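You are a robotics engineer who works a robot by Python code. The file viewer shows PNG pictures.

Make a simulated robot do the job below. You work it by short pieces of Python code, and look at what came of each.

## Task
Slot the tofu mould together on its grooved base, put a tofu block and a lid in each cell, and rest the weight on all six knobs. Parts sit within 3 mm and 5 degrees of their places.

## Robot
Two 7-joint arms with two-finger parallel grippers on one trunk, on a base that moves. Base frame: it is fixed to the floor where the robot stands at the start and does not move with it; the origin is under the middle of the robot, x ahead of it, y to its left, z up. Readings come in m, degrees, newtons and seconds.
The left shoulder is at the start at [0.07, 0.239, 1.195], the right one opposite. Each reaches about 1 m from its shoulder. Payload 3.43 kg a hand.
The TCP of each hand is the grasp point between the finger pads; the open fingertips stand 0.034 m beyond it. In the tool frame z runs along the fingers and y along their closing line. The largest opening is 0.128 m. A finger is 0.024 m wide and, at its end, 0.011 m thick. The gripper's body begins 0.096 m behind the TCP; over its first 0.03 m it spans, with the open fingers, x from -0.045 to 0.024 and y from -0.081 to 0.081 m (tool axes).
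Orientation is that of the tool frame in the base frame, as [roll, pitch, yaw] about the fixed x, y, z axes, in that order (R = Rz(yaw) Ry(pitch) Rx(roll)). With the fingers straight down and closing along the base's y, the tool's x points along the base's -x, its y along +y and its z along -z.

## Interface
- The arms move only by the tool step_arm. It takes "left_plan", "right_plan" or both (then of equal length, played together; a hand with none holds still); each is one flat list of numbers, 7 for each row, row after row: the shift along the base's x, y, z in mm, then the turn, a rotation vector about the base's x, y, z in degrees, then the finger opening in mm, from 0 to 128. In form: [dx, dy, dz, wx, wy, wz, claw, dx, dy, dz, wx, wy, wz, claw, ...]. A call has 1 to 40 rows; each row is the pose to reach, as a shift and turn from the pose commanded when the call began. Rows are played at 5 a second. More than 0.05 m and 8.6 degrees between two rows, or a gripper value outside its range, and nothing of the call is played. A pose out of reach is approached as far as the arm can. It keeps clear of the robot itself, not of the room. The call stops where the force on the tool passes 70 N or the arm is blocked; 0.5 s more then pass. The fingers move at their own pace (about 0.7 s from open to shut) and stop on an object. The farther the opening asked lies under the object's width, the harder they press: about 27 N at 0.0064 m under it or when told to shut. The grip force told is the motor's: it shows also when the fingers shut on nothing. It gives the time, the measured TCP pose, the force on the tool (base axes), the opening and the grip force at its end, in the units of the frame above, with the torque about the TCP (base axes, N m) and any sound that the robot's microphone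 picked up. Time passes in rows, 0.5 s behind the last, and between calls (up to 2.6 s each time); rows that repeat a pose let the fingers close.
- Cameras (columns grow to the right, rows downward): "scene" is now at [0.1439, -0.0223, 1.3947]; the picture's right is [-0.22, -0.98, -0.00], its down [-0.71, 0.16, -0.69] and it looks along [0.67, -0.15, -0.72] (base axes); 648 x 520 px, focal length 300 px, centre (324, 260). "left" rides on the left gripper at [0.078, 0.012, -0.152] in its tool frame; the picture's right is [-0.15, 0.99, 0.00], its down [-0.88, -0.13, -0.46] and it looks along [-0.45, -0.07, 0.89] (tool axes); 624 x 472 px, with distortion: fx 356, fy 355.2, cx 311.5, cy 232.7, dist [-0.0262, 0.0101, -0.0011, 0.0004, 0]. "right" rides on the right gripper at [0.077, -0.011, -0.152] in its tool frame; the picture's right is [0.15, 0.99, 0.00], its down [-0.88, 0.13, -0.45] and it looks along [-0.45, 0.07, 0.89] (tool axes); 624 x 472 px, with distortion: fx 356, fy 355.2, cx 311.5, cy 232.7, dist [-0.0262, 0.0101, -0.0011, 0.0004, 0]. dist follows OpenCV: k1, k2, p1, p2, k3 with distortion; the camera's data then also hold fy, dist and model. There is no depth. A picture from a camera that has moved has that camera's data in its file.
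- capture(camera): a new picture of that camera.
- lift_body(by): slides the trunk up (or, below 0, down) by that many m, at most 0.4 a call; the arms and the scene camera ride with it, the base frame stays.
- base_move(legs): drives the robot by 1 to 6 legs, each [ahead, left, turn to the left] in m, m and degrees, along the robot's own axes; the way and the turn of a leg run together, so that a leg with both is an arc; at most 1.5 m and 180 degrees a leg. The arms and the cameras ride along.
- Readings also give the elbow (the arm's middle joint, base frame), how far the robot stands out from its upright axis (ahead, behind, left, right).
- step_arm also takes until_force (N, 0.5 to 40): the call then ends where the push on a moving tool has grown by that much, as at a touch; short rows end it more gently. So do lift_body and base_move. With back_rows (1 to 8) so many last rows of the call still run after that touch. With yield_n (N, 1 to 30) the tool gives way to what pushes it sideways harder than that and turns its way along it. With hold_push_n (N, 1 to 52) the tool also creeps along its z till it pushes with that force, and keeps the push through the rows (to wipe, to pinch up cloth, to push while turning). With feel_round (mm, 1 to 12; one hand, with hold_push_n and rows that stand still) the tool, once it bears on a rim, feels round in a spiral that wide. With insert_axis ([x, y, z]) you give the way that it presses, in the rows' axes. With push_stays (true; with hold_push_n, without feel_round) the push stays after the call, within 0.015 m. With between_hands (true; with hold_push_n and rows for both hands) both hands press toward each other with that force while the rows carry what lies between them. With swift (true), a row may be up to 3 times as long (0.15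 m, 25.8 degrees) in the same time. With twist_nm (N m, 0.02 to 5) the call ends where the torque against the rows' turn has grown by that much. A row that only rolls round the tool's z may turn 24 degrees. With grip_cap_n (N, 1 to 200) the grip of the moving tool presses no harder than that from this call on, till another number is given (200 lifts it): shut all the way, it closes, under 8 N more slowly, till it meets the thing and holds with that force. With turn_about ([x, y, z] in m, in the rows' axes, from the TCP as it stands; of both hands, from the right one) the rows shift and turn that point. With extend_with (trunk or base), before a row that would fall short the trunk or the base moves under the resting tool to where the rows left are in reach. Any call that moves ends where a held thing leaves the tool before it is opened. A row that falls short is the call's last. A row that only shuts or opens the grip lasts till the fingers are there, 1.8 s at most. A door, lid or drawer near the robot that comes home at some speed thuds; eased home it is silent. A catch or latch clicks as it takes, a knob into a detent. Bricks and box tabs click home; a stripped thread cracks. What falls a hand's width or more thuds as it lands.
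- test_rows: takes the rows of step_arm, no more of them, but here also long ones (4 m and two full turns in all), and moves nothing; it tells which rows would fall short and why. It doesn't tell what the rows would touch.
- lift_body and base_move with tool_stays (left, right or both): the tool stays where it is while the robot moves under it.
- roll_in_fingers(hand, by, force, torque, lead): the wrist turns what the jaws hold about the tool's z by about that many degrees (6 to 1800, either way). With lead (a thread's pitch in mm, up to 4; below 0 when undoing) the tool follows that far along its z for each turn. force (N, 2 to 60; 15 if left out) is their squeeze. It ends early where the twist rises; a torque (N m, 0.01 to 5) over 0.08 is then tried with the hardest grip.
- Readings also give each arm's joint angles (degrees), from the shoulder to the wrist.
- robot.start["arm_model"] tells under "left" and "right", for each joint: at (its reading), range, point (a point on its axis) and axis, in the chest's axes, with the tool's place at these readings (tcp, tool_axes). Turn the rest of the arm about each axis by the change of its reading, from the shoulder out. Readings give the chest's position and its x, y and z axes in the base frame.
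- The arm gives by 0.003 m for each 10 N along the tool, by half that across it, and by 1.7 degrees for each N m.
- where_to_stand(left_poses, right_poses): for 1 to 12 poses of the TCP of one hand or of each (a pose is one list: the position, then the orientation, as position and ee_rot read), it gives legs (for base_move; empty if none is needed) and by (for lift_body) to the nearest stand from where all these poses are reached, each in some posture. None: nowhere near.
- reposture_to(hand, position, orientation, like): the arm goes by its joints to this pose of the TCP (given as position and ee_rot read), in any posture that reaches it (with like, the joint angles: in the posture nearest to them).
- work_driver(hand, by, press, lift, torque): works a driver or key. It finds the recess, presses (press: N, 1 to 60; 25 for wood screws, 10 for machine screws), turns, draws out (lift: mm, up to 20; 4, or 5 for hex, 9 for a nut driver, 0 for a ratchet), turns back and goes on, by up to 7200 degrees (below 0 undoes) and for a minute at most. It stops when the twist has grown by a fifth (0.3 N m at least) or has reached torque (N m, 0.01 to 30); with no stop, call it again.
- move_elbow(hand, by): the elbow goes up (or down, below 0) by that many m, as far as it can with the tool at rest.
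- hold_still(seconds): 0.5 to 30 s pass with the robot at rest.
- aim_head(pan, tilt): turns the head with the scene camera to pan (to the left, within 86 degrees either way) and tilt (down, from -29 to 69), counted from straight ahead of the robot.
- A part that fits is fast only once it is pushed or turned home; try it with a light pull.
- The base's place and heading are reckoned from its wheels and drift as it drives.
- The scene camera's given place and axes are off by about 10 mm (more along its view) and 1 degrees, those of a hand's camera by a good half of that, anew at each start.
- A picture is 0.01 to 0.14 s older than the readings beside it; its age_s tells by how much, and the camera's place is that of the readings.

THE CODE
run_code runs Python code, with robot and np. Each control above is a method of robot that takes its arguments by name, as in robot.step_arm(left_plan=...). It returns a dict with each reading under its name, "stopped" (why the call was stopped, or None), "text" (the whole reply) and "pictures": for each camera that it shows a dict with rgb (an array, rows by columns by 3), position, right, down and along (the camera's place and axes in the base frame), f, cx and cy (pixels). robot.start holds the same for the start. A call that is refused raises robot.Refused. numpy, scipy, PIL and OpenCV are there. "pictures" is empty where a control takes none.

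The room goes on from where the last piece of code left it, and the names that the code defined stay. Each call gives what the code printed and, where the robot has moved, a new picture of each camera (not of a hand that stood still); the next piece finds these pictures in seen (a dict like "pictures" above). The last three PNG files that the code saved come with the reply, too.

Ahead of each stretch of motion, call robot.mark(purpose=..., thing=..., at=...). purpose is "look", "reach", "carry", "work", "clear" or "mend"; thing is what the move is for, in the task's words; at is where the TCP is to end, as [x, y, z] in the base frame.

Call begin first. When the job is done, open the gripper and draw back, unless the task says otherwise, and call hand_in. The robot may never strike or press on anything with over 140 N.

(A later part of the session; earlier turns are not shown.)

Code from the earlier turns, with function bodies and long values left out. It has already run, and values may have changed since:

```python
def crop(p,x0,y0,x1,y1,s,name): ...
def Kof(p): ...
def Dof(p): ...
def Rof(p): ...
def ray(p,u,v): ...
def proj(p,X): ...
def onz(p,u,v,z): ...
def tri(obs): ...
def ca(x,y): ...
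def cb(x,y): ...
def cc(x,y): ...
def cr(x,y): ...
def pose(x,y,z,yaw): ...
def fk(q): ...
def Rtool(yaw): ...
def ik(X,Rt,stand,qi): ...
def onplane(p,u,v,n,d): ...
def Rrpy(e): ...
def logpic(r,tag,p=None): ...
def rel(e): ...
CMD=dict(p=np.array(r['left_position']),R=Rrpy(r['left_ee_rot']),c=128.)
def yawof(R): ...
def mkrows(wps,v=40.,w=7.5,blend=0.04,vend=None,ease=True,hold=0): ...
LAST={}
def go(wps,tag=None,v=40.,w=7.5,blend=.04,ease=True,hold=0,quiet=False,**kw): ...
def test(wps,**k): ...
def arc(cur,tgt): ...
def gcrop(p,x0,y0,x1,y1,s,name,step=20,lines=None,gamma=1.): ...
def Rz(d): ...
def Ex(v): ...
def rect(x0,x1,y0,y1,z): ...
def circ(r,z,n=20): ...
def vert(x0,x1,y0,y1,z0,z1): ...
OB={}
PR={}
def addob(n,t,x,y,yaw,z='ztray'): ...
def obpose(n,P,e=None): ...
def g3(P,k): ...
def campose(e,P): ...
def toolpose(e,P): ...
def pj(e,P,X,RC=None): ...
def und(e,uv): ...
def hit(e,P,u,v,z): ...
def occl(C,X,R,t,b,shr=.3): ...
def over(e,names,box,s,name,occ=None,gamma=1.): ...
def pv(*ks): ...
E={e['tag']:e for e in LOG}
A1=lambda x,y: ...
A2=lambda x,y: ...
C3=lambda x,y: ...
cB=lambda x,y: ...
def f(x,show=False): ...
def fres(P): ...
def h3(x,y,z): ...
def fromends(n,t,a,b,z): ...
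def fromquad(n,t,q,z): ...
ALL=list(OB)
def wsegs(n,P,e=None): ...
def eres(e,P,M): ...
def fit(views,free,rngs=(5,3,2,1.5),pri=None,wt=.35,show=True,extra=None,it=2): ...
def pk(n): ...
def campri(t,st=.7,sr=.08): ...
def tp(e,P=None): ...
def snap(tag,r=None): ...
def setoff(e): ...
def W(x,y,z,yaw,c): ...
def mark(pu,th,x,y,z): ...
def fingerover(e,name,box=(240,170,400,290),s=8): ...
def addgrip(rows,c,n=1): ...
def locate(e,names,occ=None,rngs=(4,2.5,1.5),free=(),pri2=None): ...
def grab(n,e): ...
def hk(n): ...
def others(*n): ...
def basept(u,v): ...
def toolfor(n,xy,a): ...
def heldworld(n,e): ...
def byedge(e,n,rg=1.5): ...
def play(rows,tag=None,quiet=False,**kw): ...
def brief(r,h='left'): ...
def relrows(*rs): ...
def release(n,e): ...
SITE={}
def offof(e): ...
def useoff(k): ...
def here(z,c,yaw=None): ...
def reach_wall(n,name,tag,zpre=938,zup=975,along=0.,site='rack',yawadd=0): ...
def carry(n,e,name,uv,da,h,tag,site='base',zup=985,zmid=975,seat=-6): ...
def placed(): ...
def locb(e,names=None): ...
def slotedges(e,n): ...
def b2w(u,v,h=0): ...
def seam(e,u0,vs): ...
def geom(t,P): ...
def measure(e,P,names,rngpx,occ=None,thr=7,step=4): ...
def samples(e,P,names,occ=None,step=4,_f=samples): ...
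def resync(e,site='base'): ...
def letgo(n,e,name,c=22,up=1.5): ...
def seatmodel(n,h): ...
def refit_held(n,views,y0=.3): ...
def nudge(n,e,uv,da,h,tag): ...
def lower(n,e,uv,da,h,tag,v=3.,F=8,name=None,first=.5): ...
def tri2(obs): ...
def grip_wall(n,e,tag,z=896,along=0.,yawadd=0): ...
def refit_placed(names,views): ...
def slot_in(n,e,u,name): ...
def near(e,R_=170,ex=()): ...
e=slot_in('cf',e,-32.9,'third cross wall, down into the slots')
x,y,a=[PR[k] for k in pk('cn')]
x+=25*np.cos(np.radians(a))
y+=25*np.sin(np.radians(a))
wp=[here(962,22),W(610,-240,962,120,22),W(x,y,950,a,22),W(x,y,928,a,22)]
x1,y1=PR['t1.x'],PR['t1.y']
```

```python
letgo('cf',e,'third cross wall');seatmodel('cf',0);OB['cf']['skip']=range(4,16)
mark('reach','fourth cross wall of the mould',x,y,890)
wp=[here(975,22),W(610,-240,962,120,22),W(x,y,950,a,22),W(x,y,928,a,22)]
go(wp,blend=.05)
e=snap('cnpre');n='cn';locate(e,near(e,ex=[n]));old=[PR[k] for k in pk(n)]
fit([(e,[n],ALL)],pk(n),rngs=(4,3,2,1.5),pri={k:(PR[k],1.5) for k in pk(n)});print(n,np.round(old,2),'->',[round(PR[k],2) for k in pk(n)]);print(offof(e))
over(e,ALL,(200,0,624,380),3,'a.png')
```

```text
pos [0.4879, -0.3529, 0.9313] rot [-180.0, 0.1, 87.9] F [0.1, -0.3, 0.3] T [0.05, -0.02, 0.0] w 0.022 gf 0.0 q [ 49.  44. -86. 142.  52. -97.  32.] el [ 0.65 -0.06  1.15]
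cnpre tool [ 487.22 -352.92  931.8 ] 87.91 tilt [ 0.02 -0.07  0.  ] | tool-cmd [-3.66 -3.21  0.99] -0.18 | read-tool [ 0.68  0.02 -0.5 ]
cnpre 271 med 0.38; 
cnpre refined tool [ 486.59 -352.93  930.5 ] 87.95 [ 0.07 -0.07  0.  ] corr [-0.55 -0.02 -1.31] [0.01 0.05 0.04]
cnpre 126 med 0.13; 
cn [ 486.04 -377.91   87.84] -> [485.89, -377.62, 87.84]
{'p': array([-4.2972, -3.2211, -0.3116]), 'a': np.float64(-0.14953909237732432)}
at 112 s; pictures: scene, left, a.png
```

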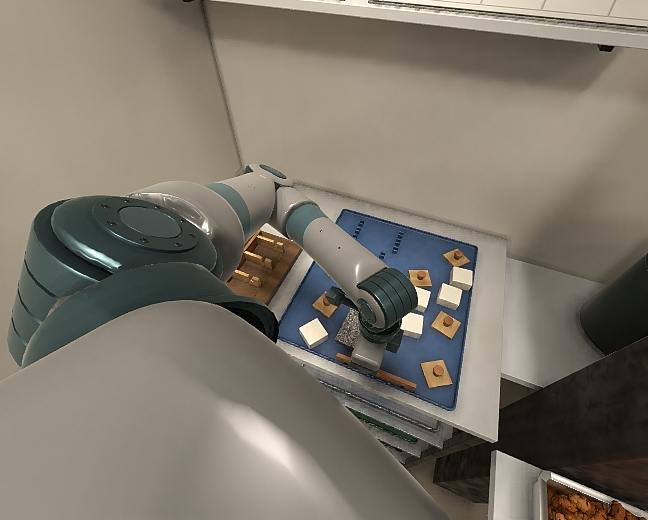

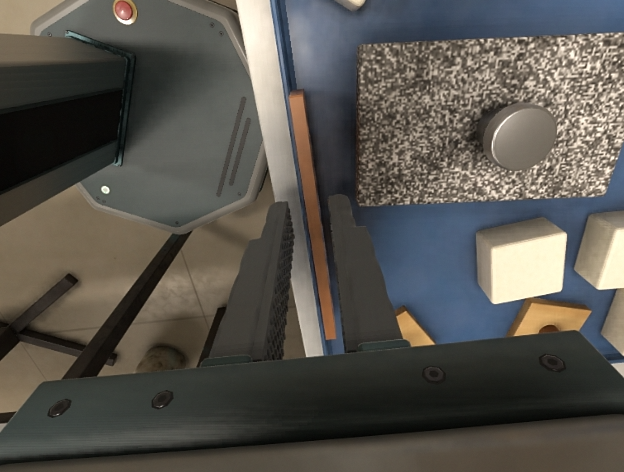

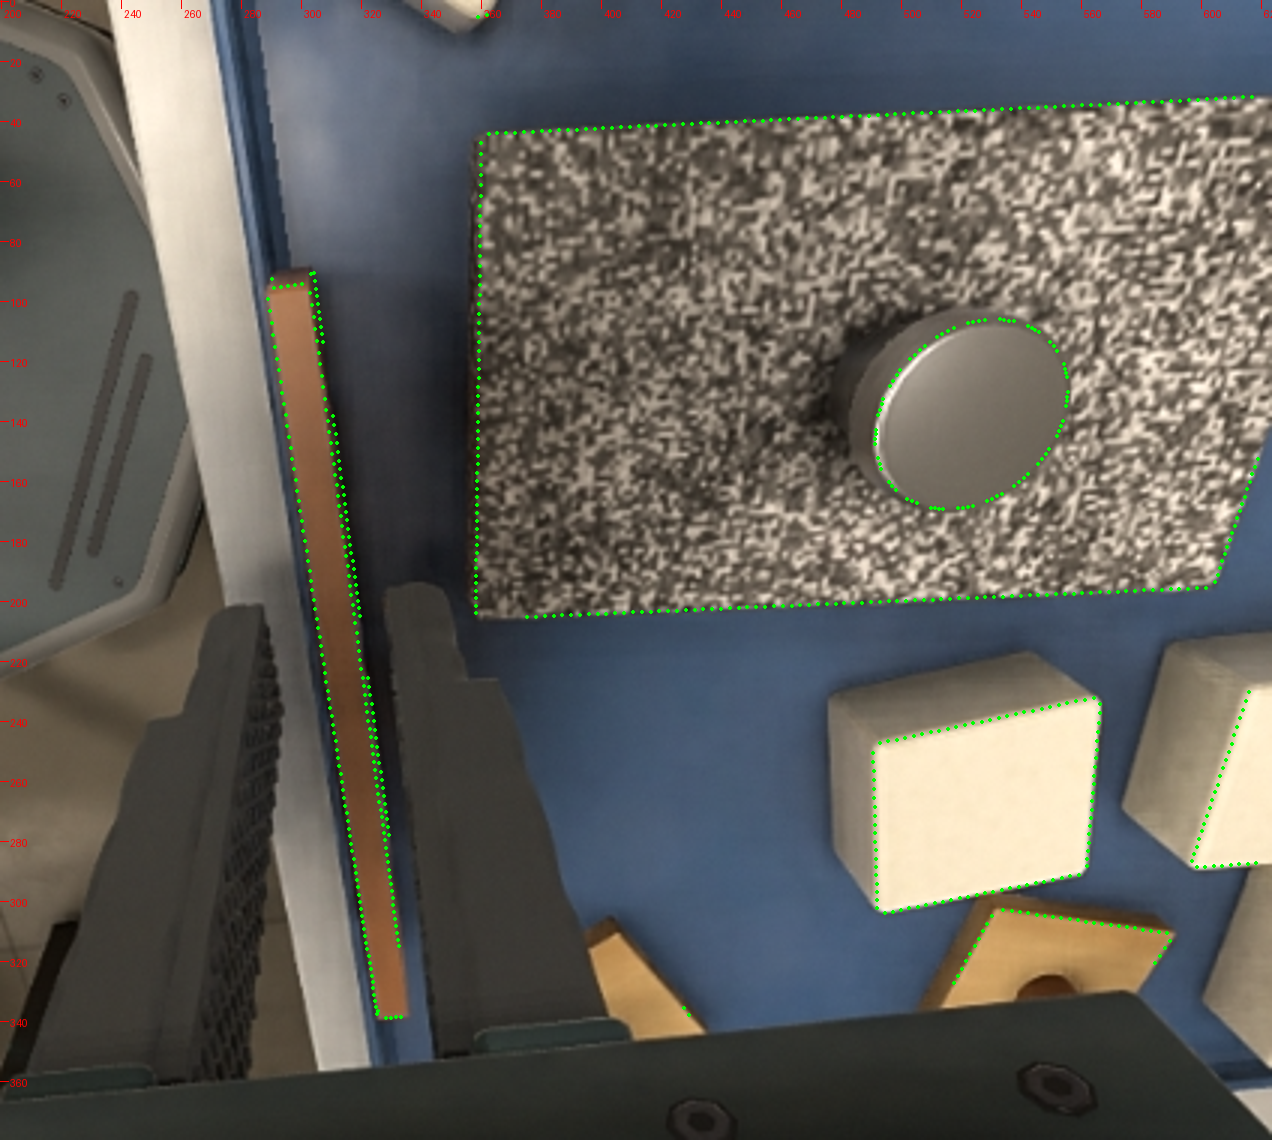

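```python
e=grip_wall('cn',e,'cngrip',z=890,along=25)
assert LAST['r']['left_grip_width']>.006
setoff(e);t,y0,_=tp(e);w0=W(t[0],t[1],952,y0,0);useoff('b180')
X,Y,A=toolfor('cn',basept(-99,-.5),PR['base.a']+90)
wp=[w0,W(612,-250,975,122,0),W(X,Y,975,A,0),W(X,Y,PR['zb']+40-PR['cn.z'],A,0)]
test(wp,blend=.035)
mark('carry','fourth cross wall, into the rightmost slots',X,Y,PR['zb']-PR['cn.z'])
go(wp,blend=.035,hold=1)
e=snap('cnover');locb(e);refit_held('cn',[E['cngrip'],e]);refit_placed(['l1','l2','l3','cl','cm','cf'],[e]);heldworld('cn',e);print(offof(e))
over(e,ALL,(250,70,350,230),6,'a.png')
```

```text
pos [0.4886, -0.3514, 0.8901] rot [-179.9, 0.0, 88.0] F [-0.2, 0.5, 1.3] T [0.05, 0.01, -0.03] w 0.007 gf 27.2 q [ 46.  44. -88. 138.  47. -94.  29.] el [ 0.64 -0.05  1.13]
cngrip tool [ 487.81 -352.61  889.94] 87.83 tilt [ 0.18  0.07 -0.  ] | tool-cmd [-3.33 -3.19 -0.37] -0.16 | read-tool [0.79 1.21 0.16]
cngrip 242 med 0.48; 
cngrip refined tool [ 487.33 -352.04  889.73] 87.95 [ 0.19  0.05 -0.  ] corr [-0.61  0.66 -0.25] [-0.02  0.01  0.11]
held cn [-25.66   0.35 -49.51] -0.1 -0.19 0.05
cngrip 58 med 0.14; 
{'cn.x': -25.49, 'cn.y': 0.35, 'cn.z': -49.5, 'cn.a': -0.12, 'cn.rx': -0.0, 'cn.ry': np.float64(0.05)}
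every row is in reach
pos [0.6449, -0.0104, 0.9499] rot [-179.9, -0.1, 177.1] F [0.2, -0.4, -1.8] T [-0.02, -0.01, -0.02] w 0.007 gf 27.3 q [ 39. 100. -80. 126.  71. -53.  60.] el [0.49 0.21 1.4 ]
cnover tool [644.2  -10.57 949.05] 177.06 tilt [ 0.19  0.07 -0.  ] | tool-cmd [-0.46 -1.65 -1.73] -0.17 | read-tool [0.7  0.17 0.85]
cnover 837 med 0.17; 
cnover refined tool [645.49 -11.65 948.9 ] 176.98 [-0.03  0.02  0.  ] corr [ 1.14 -1.57 -0.18] [ 0.22 -0.07 -0.09]
cngrip 58 med 0.14; cnover 63 med 0.11; 
{'cn.x': -25.52, 'cn.y': 0.35, 'cn.z': -49.45, 'cn.a': -0.12, 'cn.rx': -0.01, 'cn.ry': np.float64(0.05)}
cnover 847 med 0.12; 
l1 in base frame u,v,h [ 0.54 65.9  -6.41] yaw -0.05 pitch -0.0 roll -0.0
l2 in base frame u,v,h [ 0.51 -0.05 -6.71] yaw -0.04 pitch 0.06 roll -0.0
l3 in base frame u,v,h [  0.37 -66.14  -6.6 ] yaw 0.08 pitch 0.0 roll 0.0
cl in base frame u,v,h [99.22 -0.68  0.  ] yaw 89.94 pitch 0.0 roll 0.0
cm in base frame u,v,h [33.44 -0.81  0.  ] yaw 89.87 pitch 0.0 roll 0.0
cf in base frame u,v,h [-32.91   0.55   0.  ] yaw 90.0 pitch 0.0 roll 0.0
cn in base frame u,v,h [-98.74  -2.48  40.55] yaw 89.92 pitch -0.06 roll 0.07
{'p': array([ 0.5629, -2.3575, -1.7476]), 'a': np.float64(-0.2818438503288405)}
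at 118 s; pictures: scene, left, a.png
```

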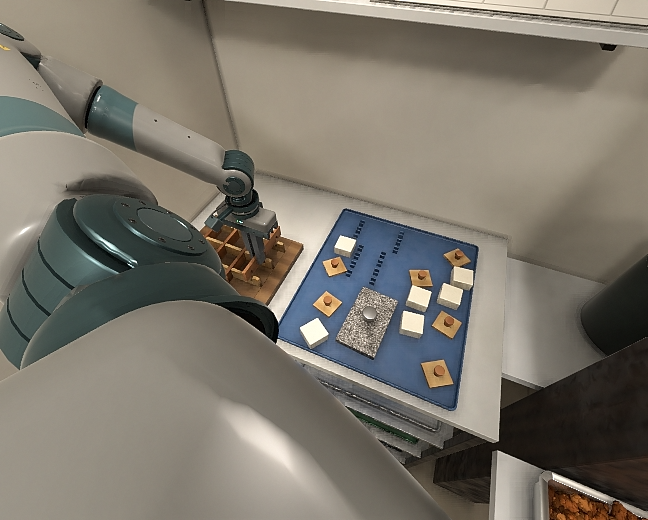

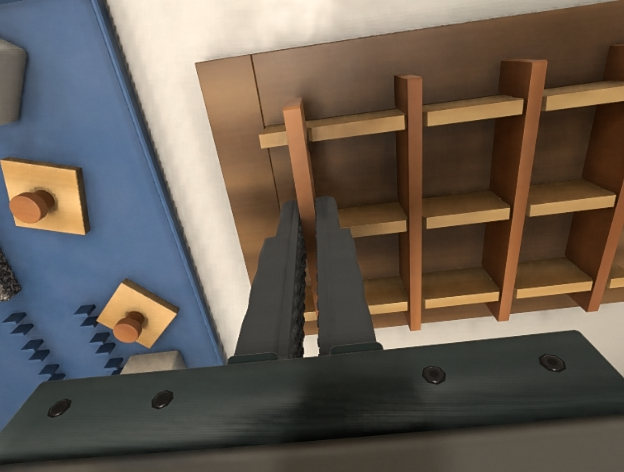

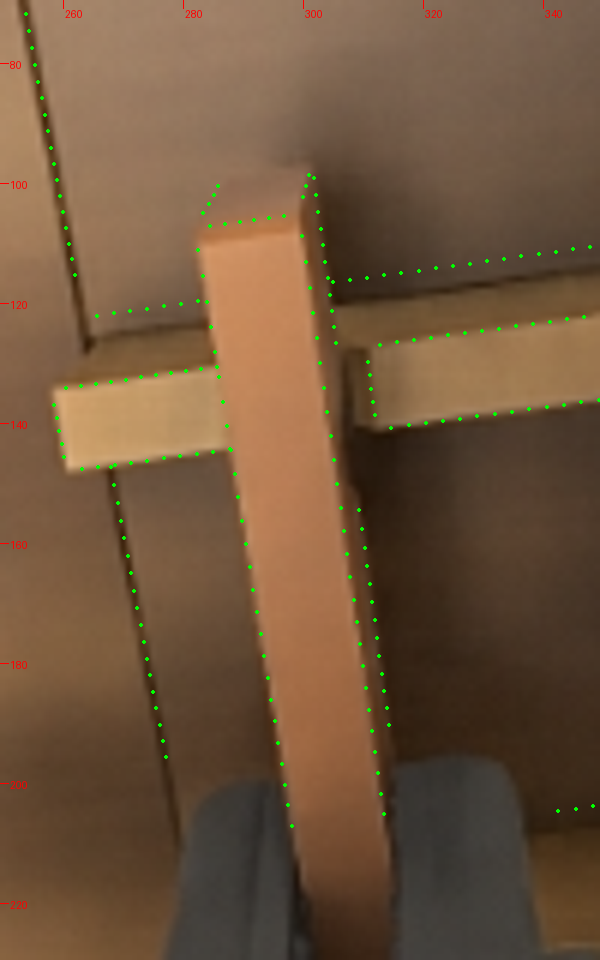

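```python
over(e,ALL,(180,0,624,350),3,'a.png');over(E['cfin'],others('cn'),(40,0,624,370),2,'b.png',occ=others('cn'))
for n in placed(): print(n,end=' ');byedge(e,n)
```

```text
base {2: (32, -0.38), 3: (45, 0.01), 6: (1, 0.96), 10: (3, -0.37), 14: (2, 0.64), 18: (13, -0.21), 19: (16, -0.05)}
l1 {0: (8, -0.05), 2: (8, -0.02), 3: (4, -0.08), 4: (24, -0.02), 5: (4, 0.13), 6: (24, 0.03), 7: (4, -0.25), 8: (24, 0.04), 9: (4, -0.07), 10: (25, 0.08), 11: (4, -0.06), 12: (19, 0.08), 14: (19, 0.06), 15: (4, 0.23)}
l2 {4: (10, 0.26), 5: (3, -0.12), 6: (11, 0.32), 8: (21, 0.2), 9: (3, 0.08), 10: (22, 0.19), 11: (3, -0.31), 12: (22, 0.16), 13: (3, -0.02), 14: (22, 0.22), 15: (3, -0.05)}
l3 {4: (4, 0.17), 5: (3, 0.33), 6: (5, 0.27), 8: (19, 0.21), 9: (3, 0.21), 10: (19, 0.29), 11: (3, -0.1), 12: (19, 0.2), 13: (3, -0.04), 14: (20, 0.27), 15: (3, -0.07), 16: (3, 0.09), 18: (2, 0.3), 19: (3, 0.3)}
cl {0: (25, -0.04), 2: (37, -0.03), 3: (3, 0.29)}
cm {0: (66, 0.04), 1: (4, -0.3), 2: (66, 0.03), 3: (3, 0.07)}
cf {0: (64, 0.07), 1: (2, -0.41), 2: (64, 0.06)}
at 118 s; pictures: a.png, b.png
```

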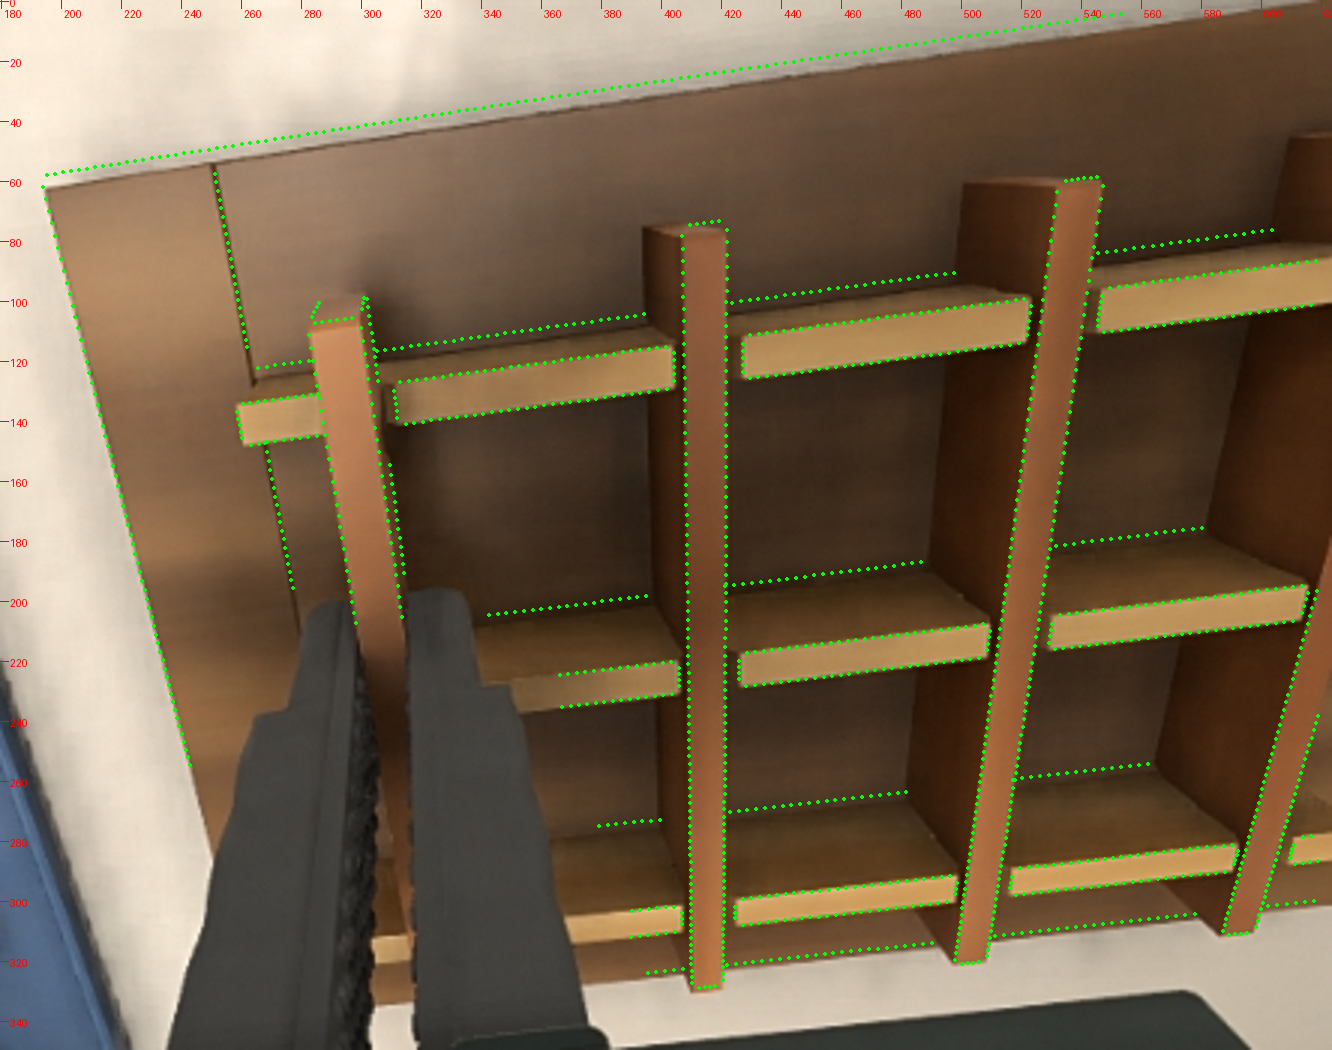

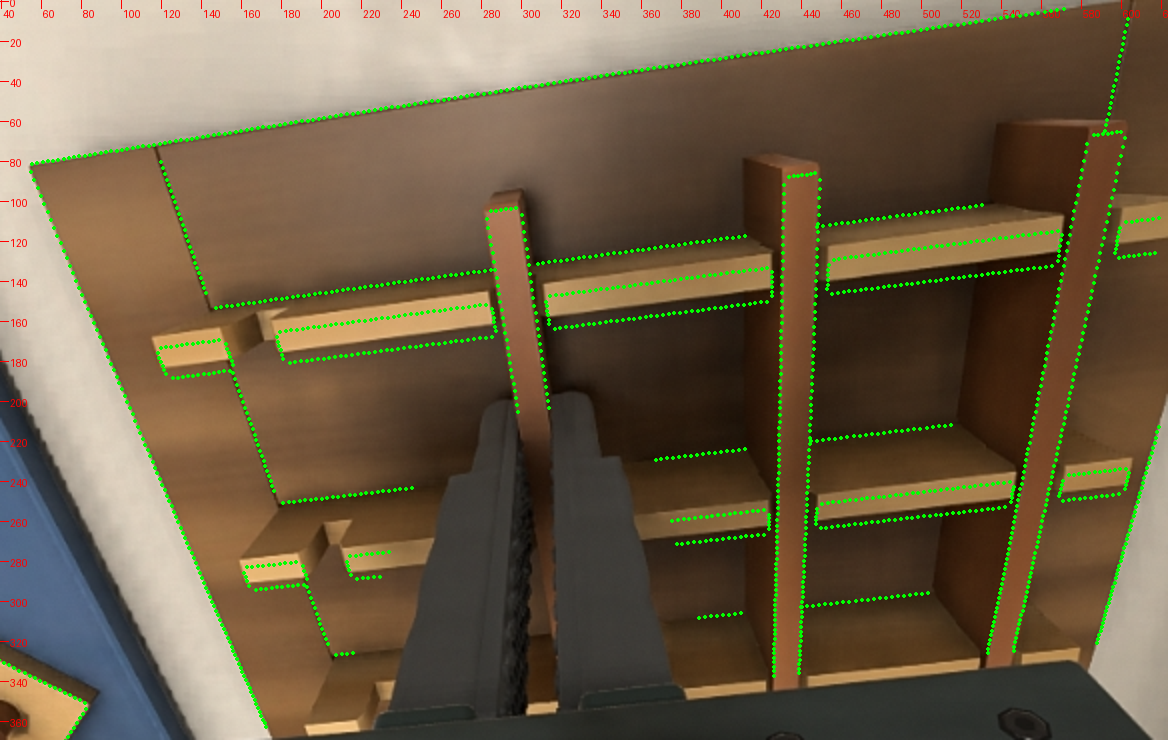

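```python
def survey(e,names,cam=True,extra=(),z=False):
    if cam:
        for k in campri(e['tag']): PR[k]=0.
        pr=campri(e['tag'],2.5,.15);OB['base']['skip']=tuple(range(4,16))
        fit([(e,['base']+list(extra),ALL)],list(pr),rngs=(7,5,3,2,1.5),pri=pr);print('corr',g3(PR,e['tag']+':t'),g3(PR,e['tag']+':r'))
    for n in names:
        best=None;x0,y0=PR[n+'.x'],PR[n+'.y']
        for dv in np.arange(-3.5,3.6,.5):
            d=Rz(PR['base.a'])@[0,dv,0];P=dict(PR);P[n+'.x']=x0+d[0];P[n+'.y']=y0+d[1]
            M=measure(e,P,[n],1.,ALL);s=np.exp(-(eres(e,P,M)/.5)**2).sum()
            if best is None or s>best[0]: best=(s,P[n+'.x'],P[n+'.y'])
        PR[n+'.x'],PR[n+'.y']=best[1:]
        ks=pk(n)+([n+'.z'] if z else [])
        fit([(e,[n],ALL)],ks,rngs=(2,1.5),pri={k:(PR[k],1.5 if k[-1]!='a' else .5) for k in ks},show=False);heldworld(n,e)
survey(e,['l1','l2','l3','cl','cm','cf'],extra=['k1','k2']);heldworld('cn',e);print(offof(e))
over(e,ALL,(180,0,624,350),3,'a.png')
gcrop(E['cmpre']['p'],455,50,515,290,6,'b.png',gamma=.6)
```

```text
cnover 365 med 0.11; 
corr [-1.4782 -1.585  -0.2686] [ 0.2938 -0.0275 -0.0477]
l1 in base frame u,v,h [ 0.41 68.4  -6.41] yaw -0.03 pitch -0.0 roll -0.0
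l2 in base frame u,v,h [ 0.55  2.44 -6.71] yaw -0.06 pitch 0.06 roll -0.0
l3 in base frame u,v,h [  0.53 -63.69  -6.6 ] yaw 0.0 pitch 0.0 roll 0.0
cl in base frame u,v,h [99.4   1.28  0.  ] yaw 90.06 pitch 0.0 roll 0.0
cm in base frame u,v,h [33.43  1.51  0.  ] yaw 89.95 pitch 0.0 roll 0.0
cf in base frame u,v,h [-33.02   1.5    0.  ] yaw 90.06 pitch 0.0 roll 0.0
cn in base frame u,v,h [-98.85  -0.09  40.28] yaw 89.98 pitch -0.01 roll -0.11
{'p': array([-1.8813, -2.5115, -2.0411]), 'a': np.float64(-0.22142371012029116)}
at 118 s; pictures: a.png, b.png
```

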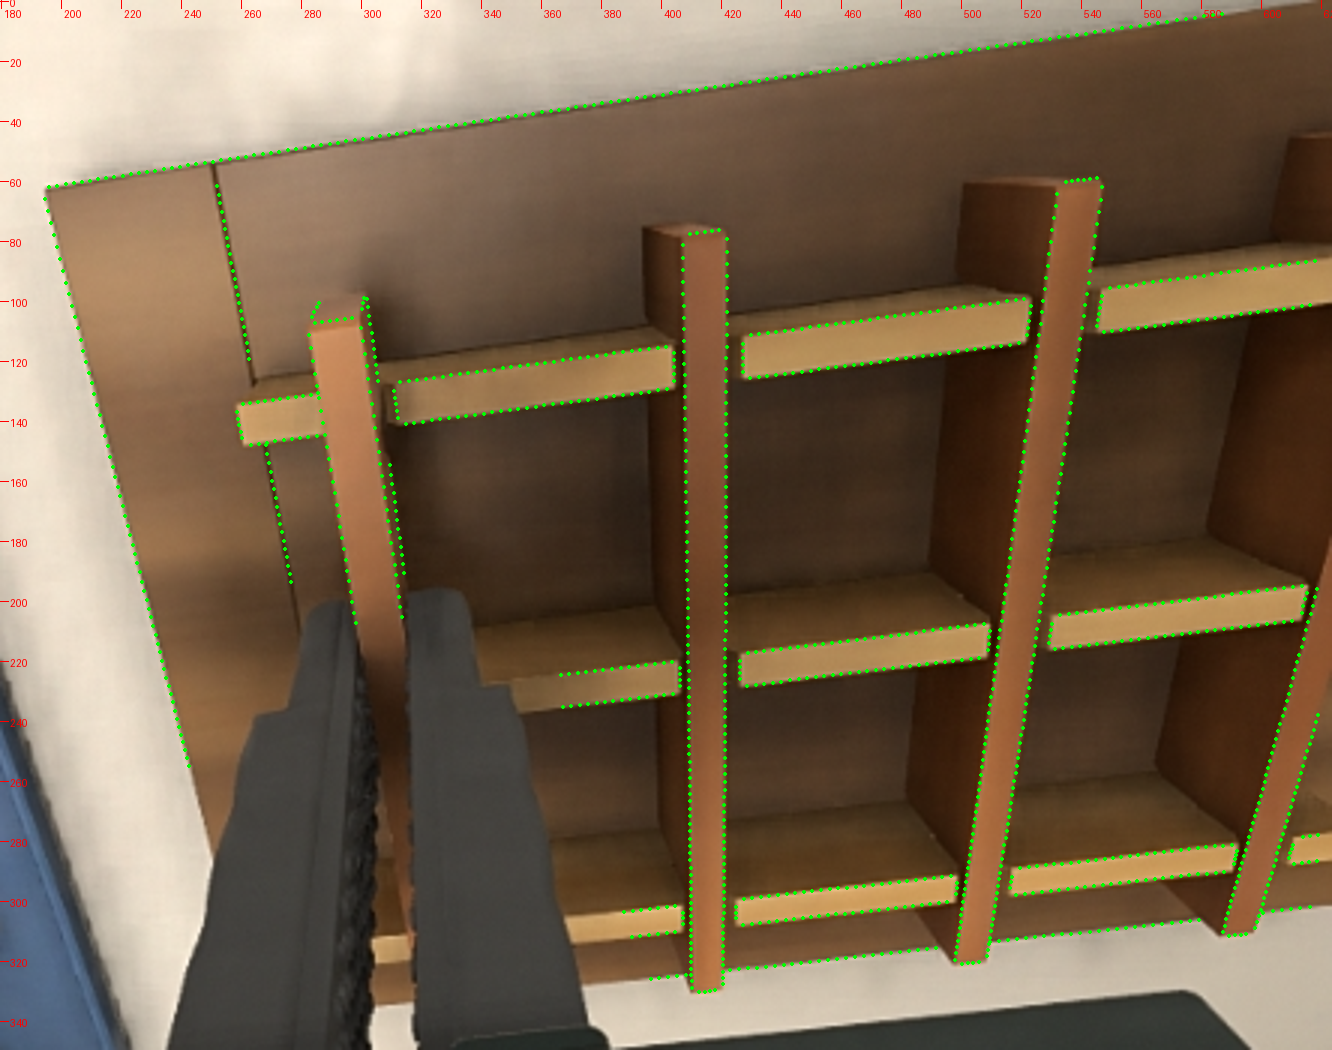

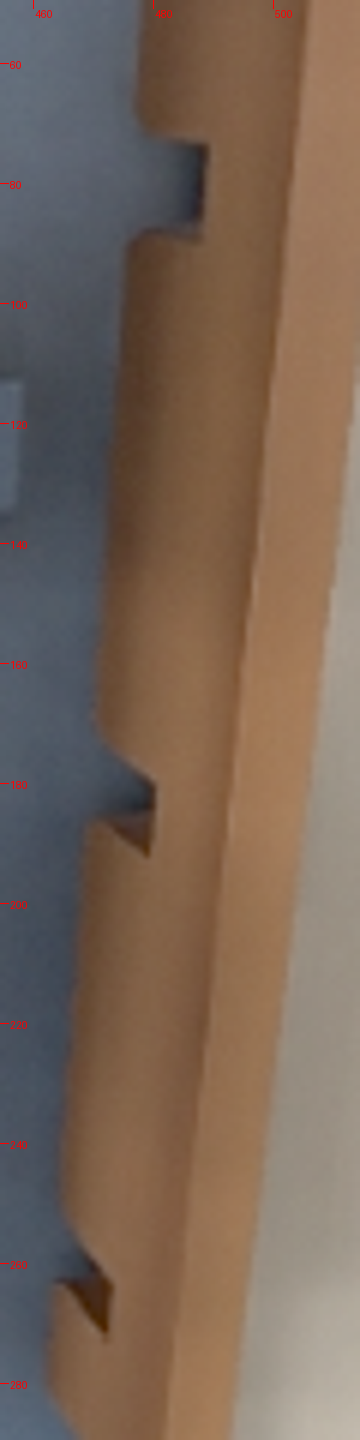

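```python
SITE['b180']=dict(p=np.array([-1.7,-2.6,-2.1]),a=-.2)
e=lower('cn',e,(-98.7,1.2),90,26,'cnmid',name='fourth cross wall, down into the slots',F=8,v=5,first=1.5)
l,yw=heldworld('cn',e)
if not LAST['r']['stopped'] and abs(l[0]+98.7)<1.8 and abs(l[1]-1.2)<1.8:
    e=lower('cn',e,(-98.7,1.0),90,3,'cnlow',name='fourth cross wall, down into the slots',F=8,v=5,first=2)
    survey(e,['l1','l2','l3','cm','cf'],extra=['k1','k2']);refit_held('cn',[e]);heldworld('cn',e)
```

```text
pos [0.6415, -0.0091, 0.9367] rot [-179.8, 0.0, 177.1] F [-0.4, -0.6, -0.3] T [-0.01, -0.02, -0.01] w 0.007 gf 27.0 q [ 38.  99. -81. 125.  69. -52.  61.] el [0.5  0.21 1.39]
cnmid tool [641.28 -11.22 935.36] 177.12 tilt [ 0.31  0.   -0.  ] | tool-cmd [-2.06 -2.6  -1.1 ] -0.14 | read-tool [0.22 2.12 1.34]
cnmid 919 med 0.13; 
cnmid refined tool [639.82 -10.45 935.13] 177.06 [ 0.27  0.02 -0.  ] corr [-1.39  0.73 -0.2 ] [ 0.04  0.02 -0.05]
cn in base frame u,v,h [-98.34   2.88  26.69] yaw 90.03 pitch 0.02 roll 0.27
cn in base frame u,v,h [-98.34   2.88  26.69] yaw 90.03 pitch 0.02 roll 0.27
pos [0.643, -0.0111, 0.9145] rot [-179.9, 0.0, 177.1] F [0.9, 0.8, 0.8] T [0.01, 0.02, -0.03] w 0.007 gf 26.9 q [ 37.  97. -82. 123.  66. -50.  62.] el [0.51 0.2  1.38]
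cnlow tool [641.94 -12.85 915.31] 177.07 tilt [ 0.34 -0.03  0.  ] | tool-cmd [-3.23 -3.55  2.54] -0.16 | read-tool [ 1.06  1.75 -0.81]
cnlow 636 med 0.2; 
cnlow refined tool [639.92 -12.34 912.96] 177.07 [ 0.24 -0.03  0.  ] corr [-2.03  0.24 -2.32] [ 0.1  -0.    0.01]
cn in base frame u,v,h [-100.19    2.65    4.55] yaw 90.04 pitch 0.07 roll 0.24
cnlow 291 med 0.12; 
corr [-0.8077  0.1056 -2.1247] [ 0.1327 -0.0311 -0.042 ]
l1 in base frame u,v,h [-0.41 66.97 -6.41] yaw -0.04 pitch -0.0 roll -0.0
l2 in base frame u,v,h [-0.19  0.68 -6.71] yaw -0.08 pitch 0.06 roll -0.0
l3 in base frame u,v,h [  0.53 -65.28  -6.6 ] yaw -0.02 pitch 0.0 roll 0.0
cm in base frame u,v,h [33.52  1.37  0.  ] yaw 90.01 pitch 0.0 roll 0.0
cf in base frame u,v,h [-32.89   5.     0.  ] yaw 90.02 pitch 0.0 roll 0.0
cnlow 58 med 0.1; 
{'cn.x': -25.55, 'cn.y': 0.34, 'cn.z': -49.42, 'cn.a': -0.11, 'cn.rx': 0.0, 'cn.ry': np.float64(0.05)}
cn in base frame u,v,h [-100.21    1.3     4.82] yaw 90.0 pitch 0.1 roll 0.21
at 122 s; pictures: scene, left
```

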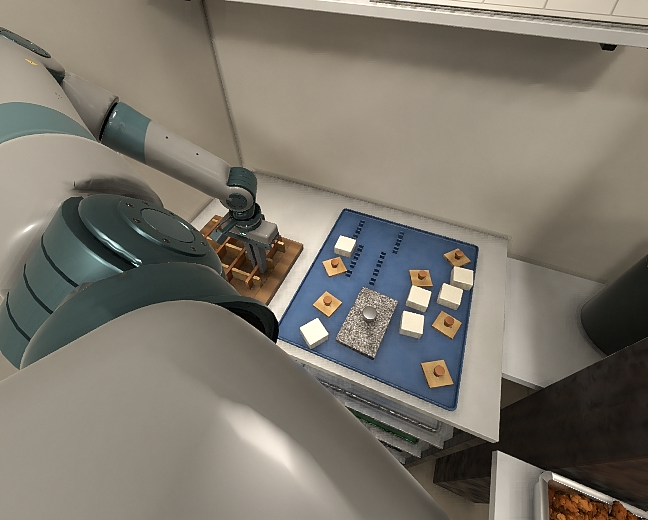

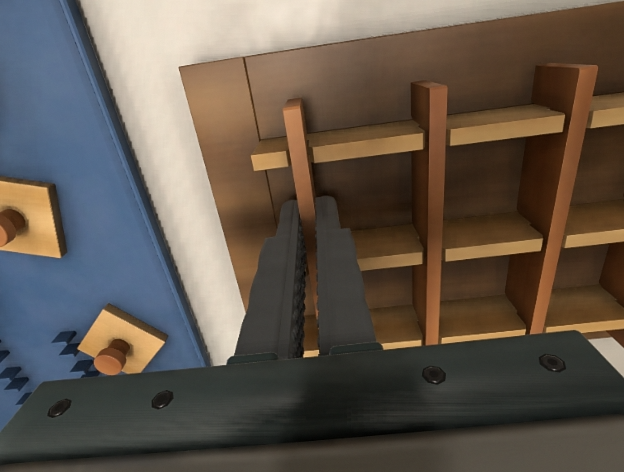

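```python
def setuv(n,u,v):
    PR[n+'.x'],PR[n+'.y']=map(float,basept(u,v))
setuv('cf',-32.9,1.4)
e=lower('cn',e,(-99.3,-.3),90,-1.5,'cnin',name='fourth cross wall, down into the slots',F=8,v=3,first=.5)
def survey(e,names,cam=True,extra=(),z=False):
    if cam:
        for k in campri(e['tag']): PR[k]=0.
        pr=campri(e['tag'],2.5,.15)
        fit([(e,['base']+list(extra),ALL)],list(pr),rngs=(7,5,3,2,1.5),pri=pr);print('corr',g3(PR,e['tag']+':t'),g3(PR,e['tag']+':r'))
    for n in names:
        if n[0]=='l':
            best=None;x0,y0=PR[n+'.x'],PR[n+'.y']
            for dv in np.arange(-3.,3.1,.5):
                d=Rz(PR['base.a'])@[0,dv,0];P=dict(PR);P[n+'.x']=x0+d[0];P[n+'.y']=y0+d[1]
                M=measure(e,P,[n],1.,ALL);s=np.exp(-(eres(e,P,M)/.5)**2).sum()
                if best is None or s>best[0]: best=(s,P[n+'.x'],P[n+'.y'])
            PR[n+'.x'],PR[n+'.y']=best[1:]
        ks=pk(n)+([n+'.z'] if z else [])
        fit([(e,[n],ALL)],ks,rngs=(2.5,1.5),pri={k:(PR[k],1.5 if k[-1]!='a' else .5) for k in ks},show=False);heldworld(n,e)
survey(e,['l1','l2','l3','cm','cf'],extra=['k1','k2']);refit_held('cn',[e]);heldworld('cn',e)
over(e,ALL,(180,0,624,350),3,'a.png')
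```

```text
pos [0.6443, -0.0101, 0.911] rot [-179.9, -0.1, 177.1] F [-1.0, -0.2, 6.8] T [0.01, 0.08, -0.01] w 0.007 gf 26.9 q [ 37.  96. -82. 122.  67. -50.  62.] el [0.51 0.21 1.37]
cnin tool [643.32 -11.02 909.62] 177.07 tilt [ 0.25  0.02 -0.  ] | tool-cmd [-3.53 -2.35  3.15] -0.16 | read-tool [0.98 0.92 1.38]
cnin 696 med 0.14; 
cnin refined tool [641.35 -11.6  908.74] 176.98 [ 0.22 -0.03  0.  ] corr [-2.08 -0.52 -0.95] [ 0.02 -0.05 -0.09]
cn in base frame u,v,h [-99.38   1.22   0.36] yaw 89.96 pitch 0.07 roll 0.23
cnin 285 med 0.11; 
corr [-0.7807 -0.8825 -0.7115] [ 0.0914  0.026  -0.039 ]
l1 in base frame u,v,h [-0.4  65.92 -6.41] yaw 0.1 pitch -0.0 roll -0.0
l2 in base frame u,v,h [-0.2  -0.48 -6.71] yaw 0.03 pitch 0.06 roll -0.0
l3 in base frame u,v,h [  0.53 -68.28  -6.6 ] yaw -0.02 pitch 0.0 roll 0.0
cm in base frame u,v,h [33.65  1.25  0.  ] yaw 90.04 pitch 0.0 roll 0.0
cf in base frame u,v,h [-32.87   1.55   0.  ] yaw 90.03 pitch 0.0 roll 0.0
cnin 56 med 0.11; 
{'cn.x': -25.59, 'cn.y': 0.34, 'cn.z': -49.38, 'cn.a': -0.13, 'cn.rx': -0.02, 'cn.ry': np.float64(0.05)}
cn in base frame u,v,h [-99.36   0.14   0.47] yaw 89.98 pitch -0.01 roll 0.14
at 124 s; pictures: scene, left, a.png
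```

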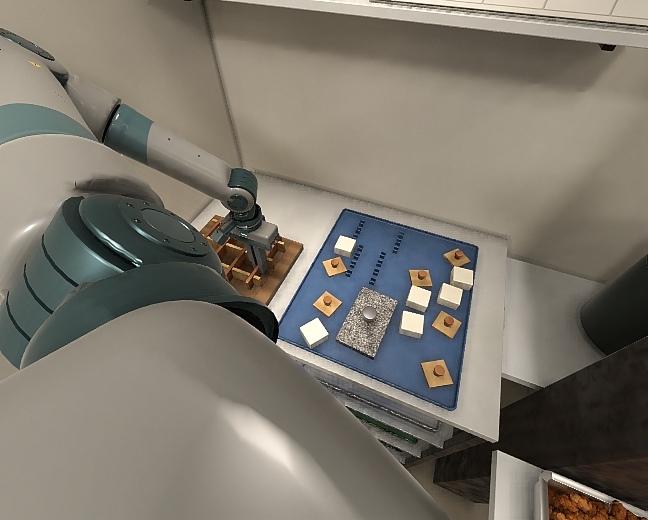

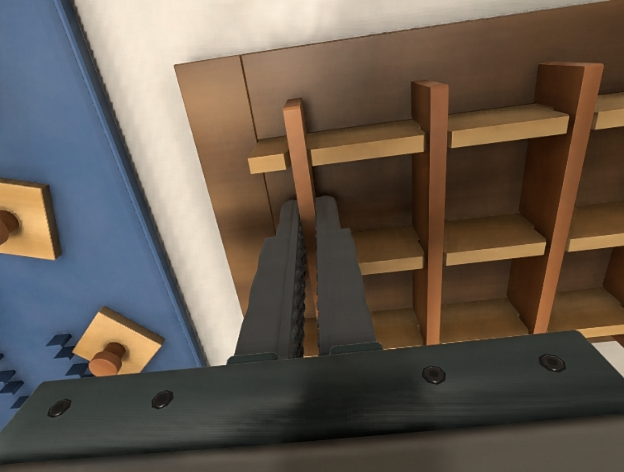

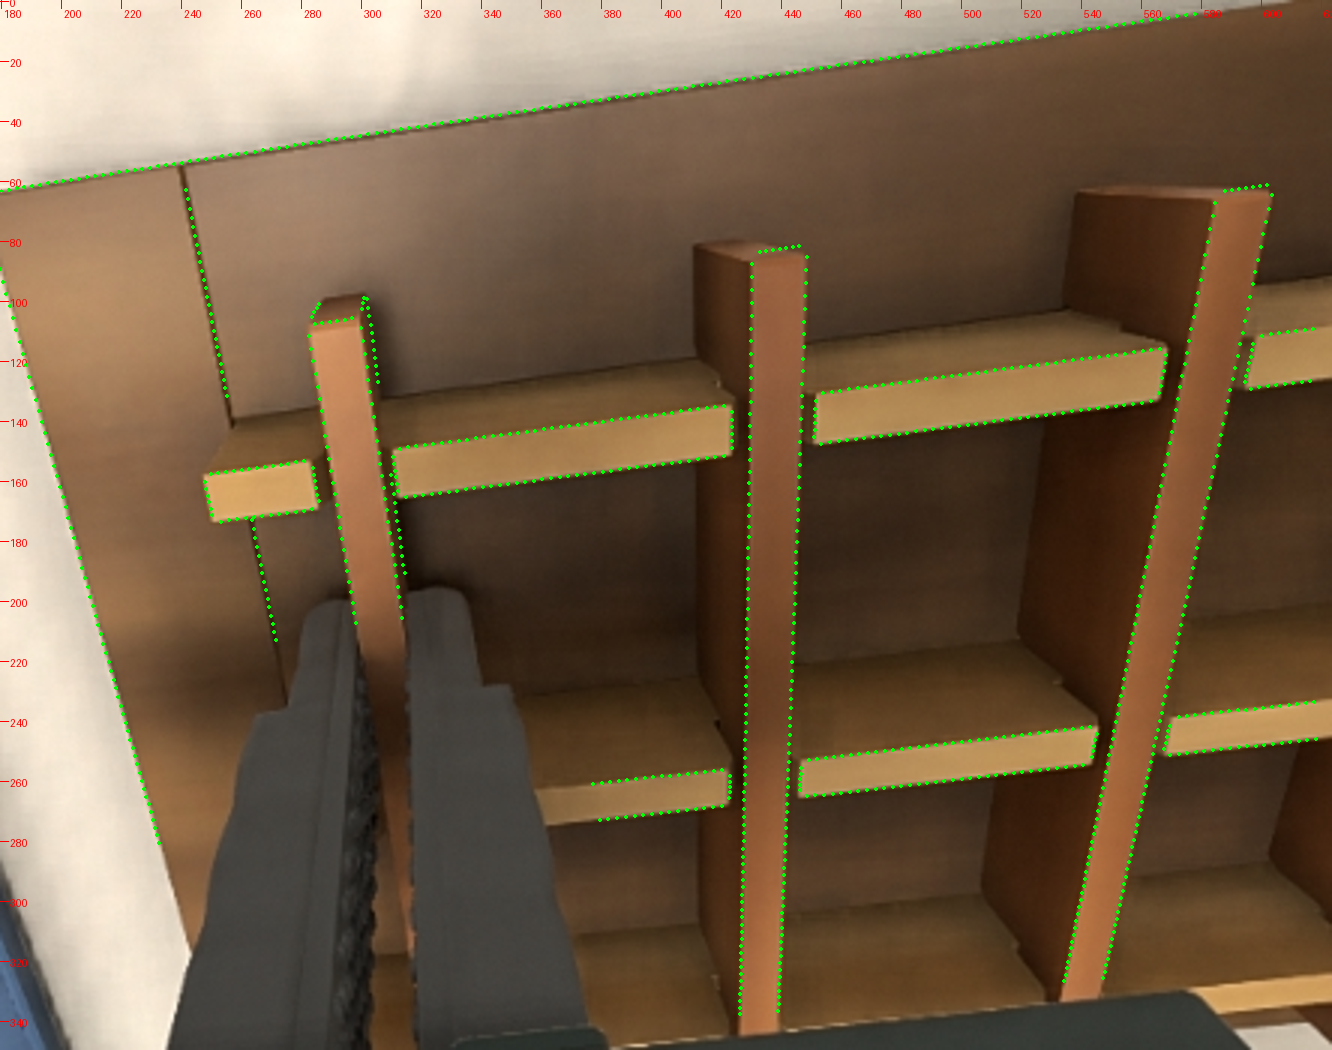

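```python
setuv('l3',.5,-66.3);setuv('cm',33.6,.6);setuv('cf',-32.9,.9)
letgo('cn',e,'fourth cross wall',up=3);seatmodel('cn',0);OB['cn']['skip']=range(4,16)
r=robot.lift_body(by=.05);brief(r);LAST['r']=r;CMD['p']=CMD['p']+[0,0,.05]
e=snap('grid')
survey(e,['l1','l2','l3','cl','cm','cf','cn'],extra=['k1','k2'],z=True);print(offof(e))
over(e,ALL,(180,0,624,350),3,'a.png')
LOOSE=[f'{a}{i}' for a in 'tk' for i in range(1,7)]+['w']
views=[(E[t],LOOSE,LOOSE) for t in ('a1','a2','b1','s1','sc3','l1pre','l2pre','l3pre','clpre','cmpre','cmgrip','cfpre','cnpre','cngrip','cnover')]
pr={}
for v in views[5:]: pr.update(campri(v[0]['tag'],.8,.08))
dk=['kS','kT','kR','kH','tS','tH','wL','wW','wT','wR','wH'];pr.update({k:(PR[k],1) for k in dk})
old={n:[PR[k] for k in pk(n)] for n in LOOSE}
fit(views,list(pr)+[k for n in LOOSE for k in pk(n)],rngs=(2.5,1.5),pri=pr);pv(*dk)
for n in LOOSE: print(n,np.round([PR[k] for k in pk(n)],1),np.round(np.array([PR[k] for k in pk(n)])-old[n],1))
```

```text
pos [0.6444, -0.0105, 0.9587] rot [-179.9, -0.2, 177.1] F [-0.4, -0.2, 1.0] T [0.04, -0.01, 0.04] w 0.0224 gf 0.1 q [ 39.  96. -84. 122.  67. -50.  62.] el [0.51 0.2  1.43]
grid tool [644.25 -11.53 959.42] 177.06 tilt [ 0.18  0.16 -0.  ] | tool-cmd [-2.6  -2.87 -0.05] -0.17 | read-tool [ 0.15  1.03 -0.72]
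grid 376 med 0.12; 
corr [-1.3373 -0.4926 -1.1086] [ 0.0249  0.0036 -0.0115]
l1 in base frame u,v,h [-0.51 66.02 -6.37] yaw 0.13 pitch -0.0 roll -0.0
l2 in base frame u,v,h [-0.52 -0.   -6.35] yaw 0.07 pitch 0.06 roll -0.0
l3 in base frame u,v,h [ -0.38 -66.06  -6.38] yaw 0.11 pitch 0.0 roll 0.0
cl in base frame u,v,h [99.38  1.08  0.17] yaw 90.12 pitch 0.0 roll 0.0
cm in base frame u,v,h [33.19  0.81  0.16] yaw 90.05 pitch 0.0 roll 0.0
cf in base frame u,v,h [-32.94   0.78  -0.34] yaw 90.07 pitch 0.0 roll 0.0
cn in base frame u,v,h [-99.35   0.1    0.06] yaw 90.05 pitch 0.0 roll 0.0
{'p': array([-3.9463, -3.3096, -1.1748]), 'a': np.float64(-0.1837167753386666)}
a1 342 med 0.13; a2 263 med 0.14; b1 274 med 0.17; s1 241 med 0.12; sc3 431 med 0.14; l1pre 309 med 0.15; l2pre 255 med 0.14; l3pre 199 med 0.15; clpre 257 med 0.15; cmpre 263 med 0.18; cmgrip 203 med 0.24; cfpre 163 med 0.14; cnpre 320 med 0.26; cngrip 257 med 0.35; cnover 151 med 0.14; 
{'kS': 54.65, 'kT': 8.81, 'kR': 10.76, 'kH': 30.03, 'tS': 51.44, 'tH': 28.91, 'wL': 169.28, 'wW': 99.68, 'wT': 17.05, 'wR': 17.2, 'wH': 51.89}
t1 [ 525.9 -215.5  -37.7] [ 0.2  0.2 -0.1]
t2 [ 817.3 -200.2   -1.7] [0.  0.1 0.1]
t3 [ 631.5 -432.9    4.3] [-0.5  0.6 -0.3]
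t4 [ 713.1 -436.3   -4.2] [0.2 0.1 0.5]
t5 [ 748.5 -513.8   -5. ] [-0.1  0.1 -0. ]
t6 [ 819.9 -538.3    2.4] [-0.2  0.   0.1]
k1 [ 618.5 -216.5  -19.5] [ 0.1  0.2 -0.1]
k2 [ 741.1 -193.4   40.8] [-0.1  0.2  0. ]
k3 [ 536.2 -509.6   29.6] [0.2 0.3 0.2]
k4 [ 667.8 -517.   -18.8] [0.1 0.6 0.6]
k5 [ 787.3 -432.4   20. ] [-0.   0.3 -0.1]
k6 [ 897.3 -521.4  -43.2] [0.1 0.5 0.2]
w [ 607.4 -328.8   -7.1] [ 0.1 -0.  -0.1]
at 126 s; pictures: scene, right, left, a.png
```

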